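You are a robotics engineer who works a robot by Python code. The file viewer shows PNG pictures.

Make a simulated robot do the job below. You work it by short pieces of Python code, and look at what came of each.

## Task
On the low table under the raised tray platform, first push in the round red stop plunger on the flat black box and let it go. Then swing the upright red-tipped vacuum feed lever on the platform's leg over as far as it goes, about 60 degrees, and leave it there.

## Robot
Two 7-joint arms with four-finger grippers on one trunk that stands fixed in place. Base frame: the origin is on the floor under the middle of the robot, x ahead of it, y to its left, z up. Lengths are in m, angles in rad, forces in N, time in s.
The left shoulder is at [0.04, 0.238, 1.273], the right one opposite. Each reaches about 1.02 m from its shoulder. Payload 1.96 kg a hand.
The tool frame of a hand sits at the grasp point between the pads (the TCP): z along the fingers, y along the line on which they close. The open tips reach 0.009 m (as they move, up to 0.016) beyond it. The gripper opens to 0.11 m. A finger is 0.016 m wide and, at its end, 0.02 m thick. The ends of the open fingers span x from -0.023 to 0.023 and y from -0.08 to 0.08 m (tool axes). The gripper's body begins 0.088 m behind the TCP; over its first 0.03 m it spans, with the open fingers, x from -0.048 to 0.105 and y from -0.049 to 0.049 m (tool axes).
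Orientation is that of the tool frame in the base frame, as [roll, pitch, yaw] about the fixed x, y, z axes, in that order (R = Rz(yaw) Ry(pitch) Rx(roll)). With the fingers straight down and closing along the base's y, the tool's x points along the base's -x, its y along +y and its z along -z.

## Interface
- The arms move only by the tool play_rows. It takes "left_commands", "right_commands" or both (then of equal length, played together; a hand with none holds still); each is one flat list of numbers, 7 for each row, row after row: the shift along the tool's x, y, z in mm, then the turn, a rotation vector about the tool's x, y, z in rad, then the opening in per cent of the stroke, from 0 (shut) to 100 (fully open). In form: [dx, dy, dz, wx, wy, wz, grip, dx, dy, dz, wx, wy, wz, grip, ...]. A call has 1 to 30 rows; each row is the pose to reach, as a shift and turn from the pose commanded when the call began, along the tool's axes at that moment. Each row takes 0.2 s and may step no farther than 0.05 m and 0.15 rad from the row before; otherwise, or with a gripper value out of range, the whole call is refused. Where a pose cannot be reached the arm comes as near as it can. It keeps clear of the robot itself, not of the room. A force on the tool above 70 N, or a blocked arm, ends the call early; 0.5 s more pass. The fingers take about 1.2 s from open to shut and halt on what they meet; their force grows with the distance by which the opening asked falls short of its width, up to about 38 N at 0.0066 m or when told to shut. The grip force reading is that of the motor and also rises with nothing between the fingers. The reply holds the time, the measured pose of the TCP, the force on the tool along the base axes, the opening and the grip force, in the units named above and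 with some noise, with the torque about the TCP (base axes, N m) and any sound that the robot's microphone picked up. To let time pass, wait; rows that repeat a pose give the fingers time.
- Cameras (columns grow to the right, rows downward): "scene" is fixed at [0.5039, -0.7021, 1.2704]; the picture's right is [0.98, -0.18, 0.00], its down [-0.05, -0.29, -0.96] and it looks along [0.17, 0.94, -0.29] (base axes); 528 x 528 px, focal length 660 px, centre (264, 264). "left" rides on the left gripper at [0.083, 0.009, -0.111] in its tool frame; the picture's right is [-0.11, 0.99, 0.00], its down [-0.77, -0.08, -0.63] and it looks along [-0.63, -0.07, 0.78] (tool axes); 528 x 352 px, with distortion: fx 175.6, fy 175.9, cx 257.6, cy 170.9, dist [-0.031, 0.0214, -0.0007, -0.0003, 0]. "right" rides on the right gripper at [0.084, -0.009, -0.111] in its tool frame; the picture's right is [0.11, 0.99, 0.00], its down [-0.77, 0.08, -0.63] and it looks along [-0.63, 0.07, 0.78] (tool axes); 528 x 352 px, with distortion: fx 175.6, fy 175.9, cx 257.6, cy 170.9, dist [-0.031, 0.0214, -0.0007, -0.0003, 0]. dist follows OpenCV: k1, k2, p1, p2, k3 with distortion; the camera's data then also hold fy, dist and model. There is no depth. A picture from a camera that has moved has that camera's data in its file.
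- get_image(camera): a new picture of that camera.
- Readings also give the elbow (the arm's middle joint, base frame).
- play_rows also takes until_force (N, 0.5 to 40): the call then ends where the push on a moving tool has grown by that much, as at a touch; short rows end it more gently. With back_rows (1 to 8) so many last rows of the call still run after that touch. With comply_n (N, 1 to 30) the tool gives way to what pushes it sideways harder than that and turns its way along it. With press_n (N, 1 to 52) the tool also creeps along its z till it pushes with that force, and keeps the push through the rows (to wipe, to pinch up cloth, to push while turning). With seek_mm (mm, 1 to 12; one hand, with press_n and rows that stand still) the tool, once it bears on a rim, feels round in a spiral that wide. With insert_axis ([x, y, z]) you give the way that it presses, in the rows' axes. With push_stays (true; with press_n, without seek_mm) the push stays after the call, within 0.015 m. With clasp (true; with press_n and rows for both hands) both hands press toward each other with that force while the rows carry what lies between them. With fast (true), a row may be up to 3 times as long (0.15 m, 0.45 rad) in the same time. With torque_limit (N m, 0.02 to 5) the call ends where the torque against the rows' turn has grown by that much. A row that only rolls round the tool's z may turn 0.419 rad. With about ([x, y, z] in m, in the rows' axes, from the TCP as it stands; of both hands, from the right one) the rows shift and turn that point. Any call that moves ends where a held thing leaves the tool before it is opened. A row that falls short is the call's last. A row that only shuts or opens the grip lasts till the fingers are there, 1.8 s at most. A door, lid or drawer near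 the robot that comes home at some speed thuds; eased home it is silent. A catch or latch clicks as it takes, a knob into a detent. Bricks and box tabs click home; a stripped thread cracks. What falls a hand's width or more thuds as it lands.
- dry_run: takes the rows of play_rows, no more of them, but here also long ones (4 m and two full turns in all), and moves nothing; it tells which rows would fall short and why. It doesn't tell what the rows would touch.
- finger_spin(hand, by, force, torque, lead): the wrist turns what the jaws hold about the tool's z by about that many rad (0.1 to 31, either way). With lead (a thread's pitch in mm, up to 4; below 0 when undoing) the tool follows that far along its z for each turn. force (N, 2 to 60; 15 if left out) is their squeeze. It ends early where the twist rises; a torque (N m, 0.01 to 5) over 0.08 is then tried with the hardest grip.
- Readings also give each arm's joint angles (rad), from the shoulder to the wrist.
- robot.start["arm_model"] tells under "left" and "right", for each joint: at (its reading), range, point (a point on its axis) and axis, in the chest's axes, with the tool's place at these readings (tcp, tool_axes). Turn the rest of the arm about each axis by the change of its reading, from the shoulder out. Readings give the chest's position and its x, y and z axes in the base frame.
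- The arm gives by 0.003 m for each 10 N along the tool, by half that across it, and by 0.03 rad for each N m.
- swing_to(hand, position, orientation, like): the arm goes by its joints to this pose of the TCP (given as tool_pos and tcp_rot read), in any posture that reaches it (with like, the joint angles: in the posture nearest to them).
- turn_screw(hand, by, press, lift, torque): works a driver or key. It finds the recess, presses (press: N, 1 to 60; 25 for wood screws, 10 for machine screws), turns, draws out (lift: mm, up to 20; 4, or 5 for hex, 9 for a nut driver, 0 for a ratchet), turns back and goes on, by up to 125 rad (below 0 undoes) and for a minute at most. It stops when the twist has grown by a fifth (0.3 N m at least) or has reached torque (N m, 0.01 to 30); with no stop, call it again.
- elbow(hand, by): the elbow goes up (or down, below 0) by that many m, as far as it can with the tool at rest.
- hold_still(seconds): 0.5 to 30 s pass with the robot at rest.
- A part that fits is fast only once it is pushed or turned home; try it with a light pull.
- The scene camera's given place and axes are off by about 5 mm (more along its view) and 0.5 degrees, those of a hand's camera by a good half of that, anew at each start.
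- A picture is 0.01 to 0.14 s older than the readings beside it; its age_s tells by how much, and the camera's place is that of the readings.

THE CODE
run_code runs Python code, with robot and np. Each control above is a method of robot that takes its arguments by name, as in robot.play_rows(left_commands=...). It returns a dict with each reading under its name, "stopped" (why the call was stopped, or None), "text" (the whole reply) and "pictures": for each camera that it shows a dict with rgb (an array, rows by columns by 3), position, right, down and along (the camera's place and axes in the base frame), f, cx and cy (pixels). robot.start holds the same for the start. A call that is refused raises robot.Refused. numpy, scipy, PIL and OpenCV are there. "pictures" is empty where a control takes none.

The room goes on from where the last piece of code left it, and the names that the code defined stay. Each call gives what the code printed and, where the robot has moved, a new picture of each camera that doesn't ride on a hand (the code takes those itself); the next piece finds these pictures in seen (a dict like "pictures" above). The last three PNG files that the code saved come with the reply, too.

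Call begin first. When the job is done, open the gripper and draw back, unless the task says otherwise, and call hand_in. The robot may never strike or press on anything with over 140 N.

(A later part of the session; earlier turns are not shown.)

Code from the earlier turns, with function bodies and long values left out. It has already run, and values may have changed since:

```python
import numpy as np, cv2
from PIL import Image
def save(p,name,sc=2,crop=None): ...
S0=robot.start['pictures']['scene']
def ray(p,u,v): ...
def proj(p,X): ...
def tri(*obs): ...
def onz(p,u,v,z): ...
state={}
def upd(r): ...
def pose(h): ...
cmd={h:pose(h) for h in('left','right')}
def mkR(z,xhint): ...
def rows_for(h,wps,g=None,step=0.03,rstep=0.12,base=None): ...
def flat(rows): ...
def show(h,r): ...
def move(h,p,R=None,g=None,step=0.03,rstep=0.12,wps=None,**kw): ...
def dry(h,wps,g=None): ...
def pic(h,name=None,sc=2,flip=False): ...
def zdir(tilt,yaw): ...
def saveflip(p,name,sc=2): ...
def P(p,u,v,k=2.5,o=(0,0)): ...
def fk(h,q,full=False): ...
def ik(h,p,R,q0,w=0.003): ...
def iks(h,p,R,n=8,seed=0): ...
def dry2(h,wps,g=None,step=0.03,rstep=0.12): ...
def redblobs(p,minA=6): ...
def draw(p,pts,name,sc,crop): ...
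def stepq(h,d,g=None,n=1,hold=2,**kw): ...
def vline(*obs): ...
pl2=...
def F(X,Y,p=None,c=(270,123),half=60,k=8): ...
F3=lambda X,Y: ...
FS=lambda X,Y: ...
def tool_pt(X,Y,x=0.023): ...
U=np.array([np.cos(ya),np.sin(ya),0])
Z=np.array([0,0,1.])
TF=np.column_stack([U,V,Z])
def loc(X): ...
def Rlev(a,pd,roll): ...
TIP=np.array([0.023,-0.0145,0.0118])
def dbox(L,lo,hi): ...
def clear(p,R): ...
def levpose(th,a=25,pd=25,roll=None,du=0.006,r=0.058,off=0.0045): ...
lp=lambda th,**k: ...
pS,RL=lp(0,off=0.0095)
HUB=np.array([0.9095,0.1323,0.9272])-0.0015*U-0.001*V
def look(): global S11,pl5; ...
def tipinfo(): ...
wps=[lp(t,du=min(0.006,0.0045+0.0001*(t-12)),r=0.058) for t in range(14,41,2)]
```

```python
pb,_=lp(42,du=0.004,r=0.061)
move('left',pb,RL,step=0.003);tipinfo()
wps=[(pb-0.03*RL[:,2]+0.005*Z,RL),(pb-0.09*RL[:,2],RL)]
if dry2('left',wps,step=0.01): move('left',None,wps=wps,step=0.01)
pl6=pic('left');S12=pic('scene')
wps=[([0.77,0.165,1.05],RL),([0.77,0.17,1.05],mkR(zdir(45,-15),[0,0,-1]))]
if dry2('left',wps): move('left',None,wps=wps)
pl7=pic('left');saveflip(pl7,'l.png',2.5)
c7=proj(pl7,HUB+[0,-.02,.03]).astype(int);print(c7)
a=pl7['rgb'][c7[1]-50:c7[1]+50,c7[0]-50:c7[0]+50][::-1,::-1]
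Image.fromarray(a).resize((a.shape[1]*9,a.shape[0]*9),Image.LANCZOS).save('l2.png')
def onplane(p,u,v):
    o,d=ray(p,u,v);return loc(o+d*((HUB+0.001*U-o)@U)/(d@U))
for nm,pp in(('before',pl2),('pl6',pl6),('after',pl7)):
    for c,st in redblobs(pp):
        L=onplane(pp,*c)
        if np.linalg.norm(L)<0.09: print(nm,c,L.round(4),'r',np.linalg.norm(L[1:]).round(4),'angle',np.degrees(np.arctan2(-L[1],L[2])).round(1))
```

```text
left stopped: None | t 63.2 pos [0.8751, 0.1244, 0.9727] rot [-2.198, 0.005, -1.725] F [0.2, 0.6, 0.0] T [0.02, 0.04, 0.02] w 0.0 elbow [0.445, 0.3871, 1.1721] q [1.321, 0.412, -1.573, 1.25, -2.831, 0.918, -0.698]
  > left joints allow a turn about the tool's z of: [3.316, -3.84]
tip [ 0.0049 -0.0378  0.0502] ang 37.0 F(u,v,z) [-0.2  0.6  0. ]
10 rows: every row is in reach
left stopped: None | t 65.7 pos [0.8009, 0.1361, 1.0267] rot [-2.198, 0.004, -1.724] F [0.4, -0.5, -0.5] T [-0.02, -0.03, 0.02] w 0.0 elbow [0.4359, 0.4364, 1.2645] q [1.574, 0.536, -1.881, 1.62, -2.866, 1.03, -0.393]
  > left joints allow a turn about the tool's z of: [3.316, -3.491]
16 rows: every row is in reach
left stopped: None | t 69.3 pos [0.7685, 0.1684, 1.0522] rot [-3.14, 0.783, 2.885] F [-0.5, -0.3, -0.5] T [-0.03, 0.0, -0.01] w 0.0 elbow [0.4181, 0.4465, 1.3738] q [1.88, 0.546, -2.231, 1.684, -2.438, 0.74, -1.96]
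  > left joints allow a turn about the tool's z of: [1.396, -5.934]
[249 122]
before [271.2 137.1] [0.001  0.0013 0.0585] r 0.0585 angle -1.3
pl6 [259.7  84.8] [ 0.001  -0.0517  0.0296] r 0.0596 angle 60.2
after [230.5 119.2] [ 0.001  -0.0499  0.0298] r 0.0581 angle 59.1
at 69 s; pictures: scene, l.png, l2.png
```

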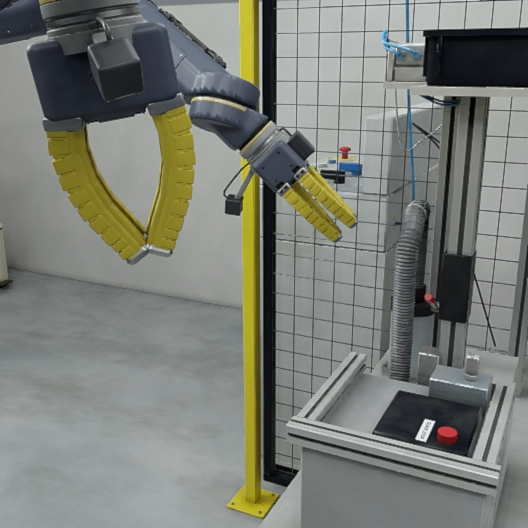

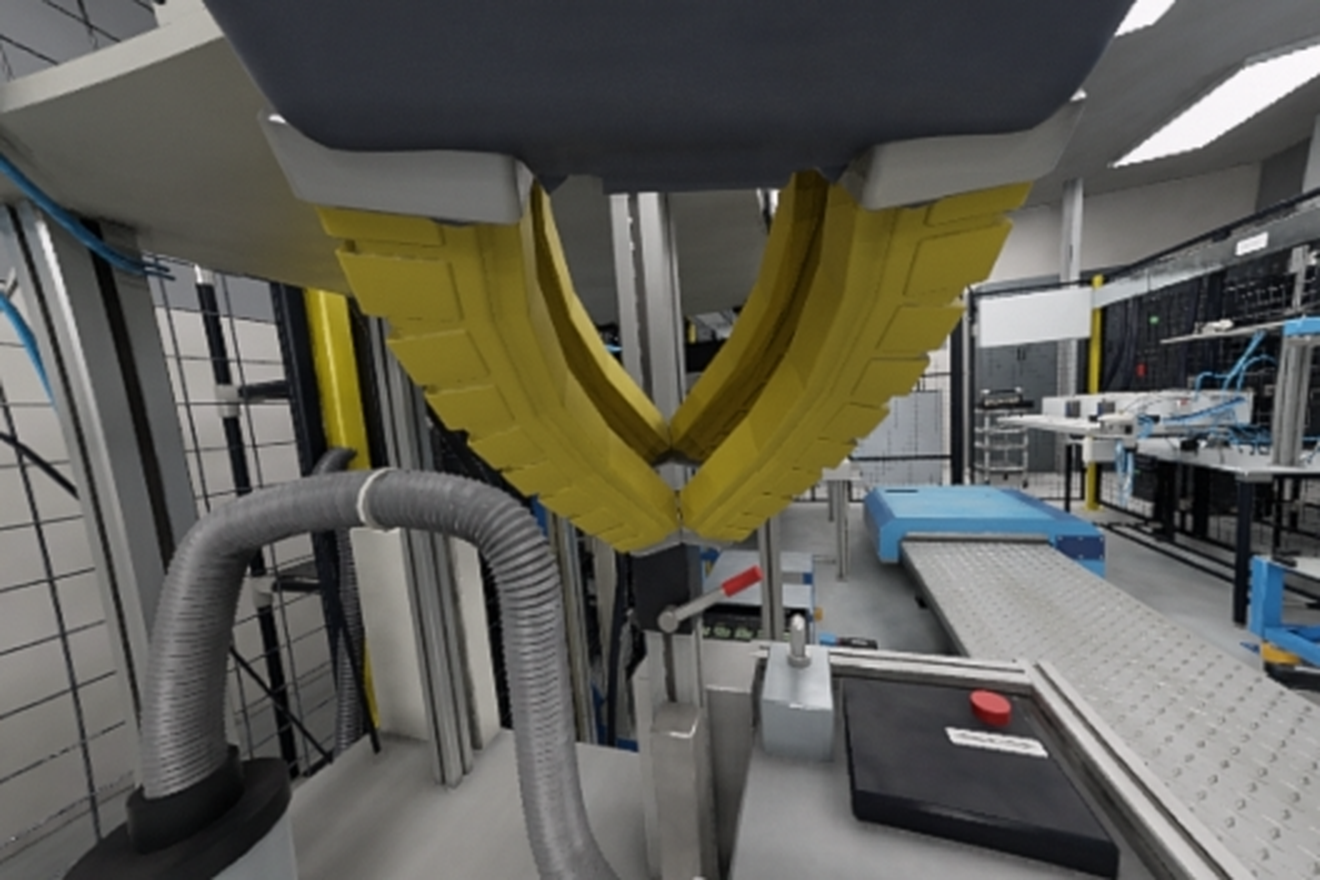

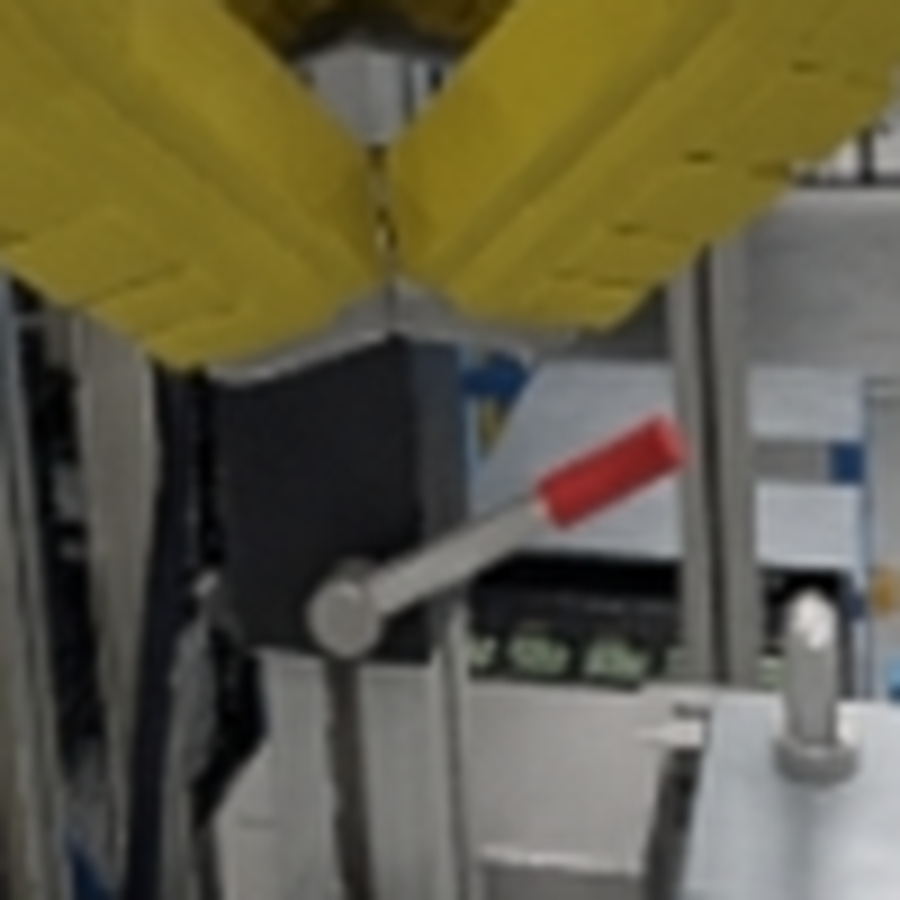

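```python
wps=[([0.62,0.21,1.11],mkR(zdir(35,-10),[0,0,-1]))]
if dry2('left',wps): move('left',None,wps=wps)
move('left',*cmd['left'],g=100);move('right',*cmd['right'],g=100)
S13=pic('scene');r=upd(robot.hold_still(seconds=4));S14=pic('scene')
print([b[0] for b in redblobs(S12)],[b[0] for b in redblobs(S13)],[b[0] for b in redblobs(S14)])
pl8=pic('left');saveflip(pl8,'l.png',2.5)
for c,st in redblobs(pl8):
    L=onplane(pl8,*c)
    if np.linalg.norm(L)<0.09: print(c,L.round(4),'angle',np.degrees(np.arctan2(-L[1],L[2])).round(1))
a=np.hstack([S0['rgb'][190:528,280:528],S14['rgb'][190:528,280:528]])
Image.fromarray(a).resize((a.shape[1]*2,a.shape[0]*2),Image.LANCZOS).save('cmp.png')
```

```text
6 rows: every row is in reach
left stopped: None | t 71.0 pos [0.6204, 0.2102, 1.1134] rot [3.141, 0.613, 2.97] F [-0.4, 1.0, -0.2] T [-0.01, -0.03, -0.05] w 0.0 elbow [0.3469, 0.5171, 1.4374] q [2.117, 0.731, -2.236, 2.114, -2.307, 1.068, -2.044]
  > left joints allow a turn about the tool's z of: [1.222, -5.76]
left stopped: None | t 72.1 pos [0.6204, 0.2099, 1.1136] rot [3.141, 0.61, 2.969] F [0.0, 0.3, 0.5] T [0.02, 0.0, 0.0] w 0.1098 elbow [0.3444, 0.5134, 1.436] q [2.117, 0.731, -2.234, 2.112, -2.306, 1.068, -2.044]
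  > left joints allow a turn about the tool's z of: [1.222, -5.76]
right stopped: None | t 73.3 pos [0.4997, -0.2189, 1.1476] rot [-2.971, 0.027, -1.566] F [0.7, 0.4, 0.1] T [0.01, 0.0, -0.01] w 0.1099 elbow [0.3645, -0.5425, 1.2788] q [1.56, 0.829, -1.255, 2.176, -2.337, 2.197, 2.124]
  > right joints allow a turn about the tool's z of: [1.222, -5.411]
[array([344.4, 148.8]), array([344.3, 155.5]), array([428.6, 297.1]), array([446.8, 434.1])] [array([344.4, 148.8]), array([344.3, 155.5]), array([428.6, 297.1]), array([446.8, 434.1])] [array([344.4, 148.8]), array([344.3, 155.3]), array([428.7, 297.2]), array([446.8, 434.1])]
[235.9 141.6] [ 0.001  -0.047   0.0276] angle 59.6
at 77 s; pictures: scene, l.png, cmp.png
```

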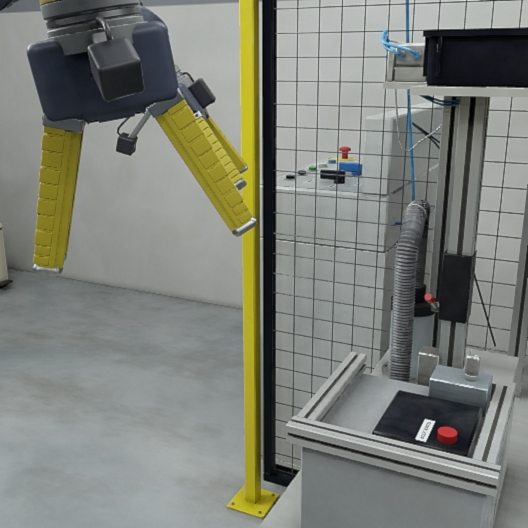

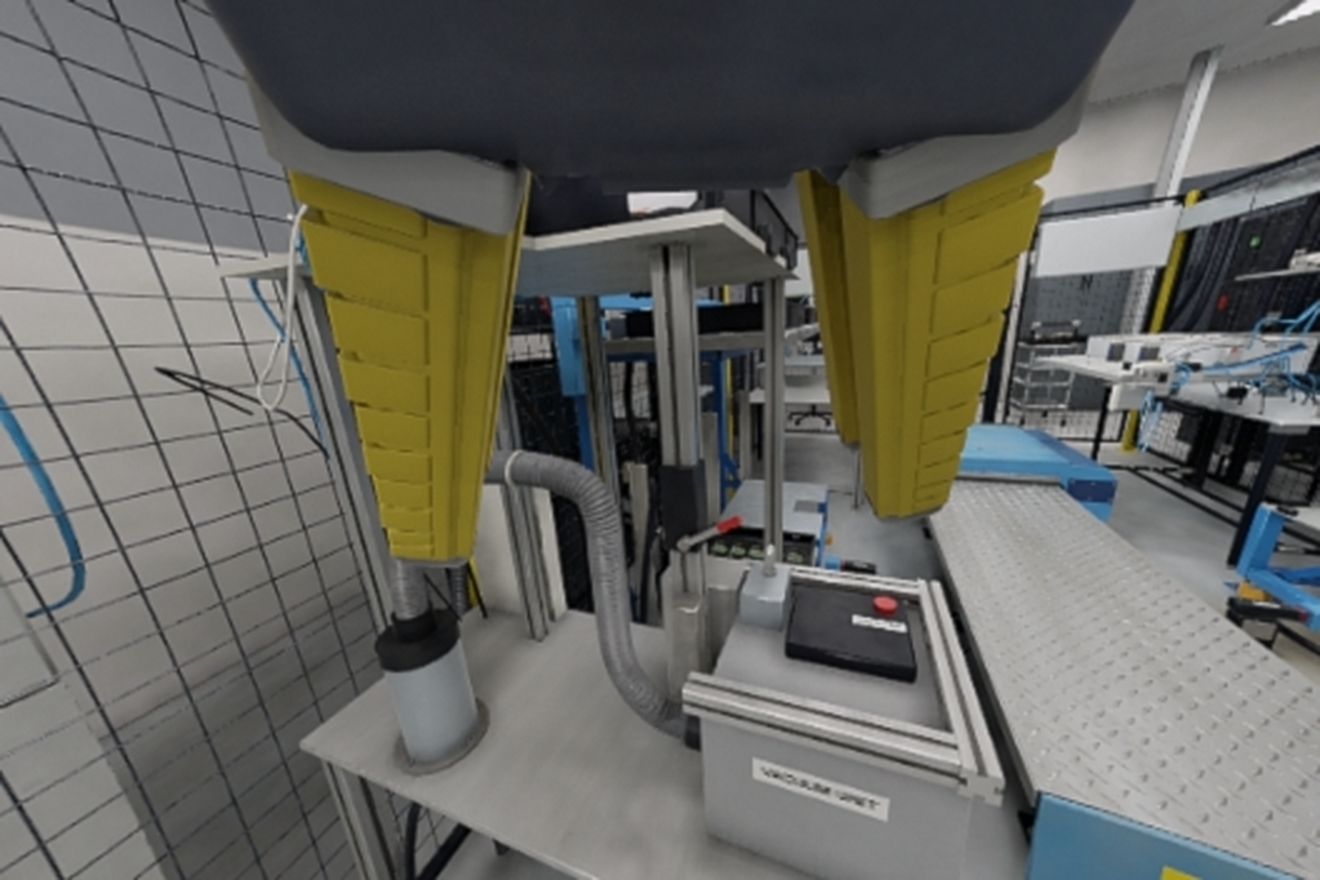

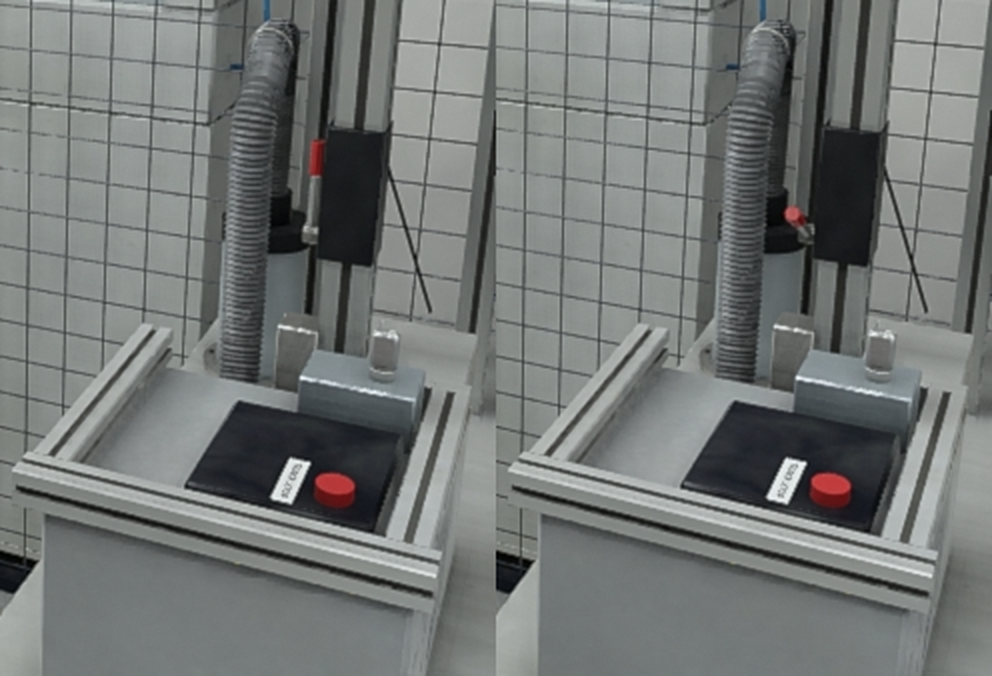

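Request:
hand_in()

```text
Handed in.
```

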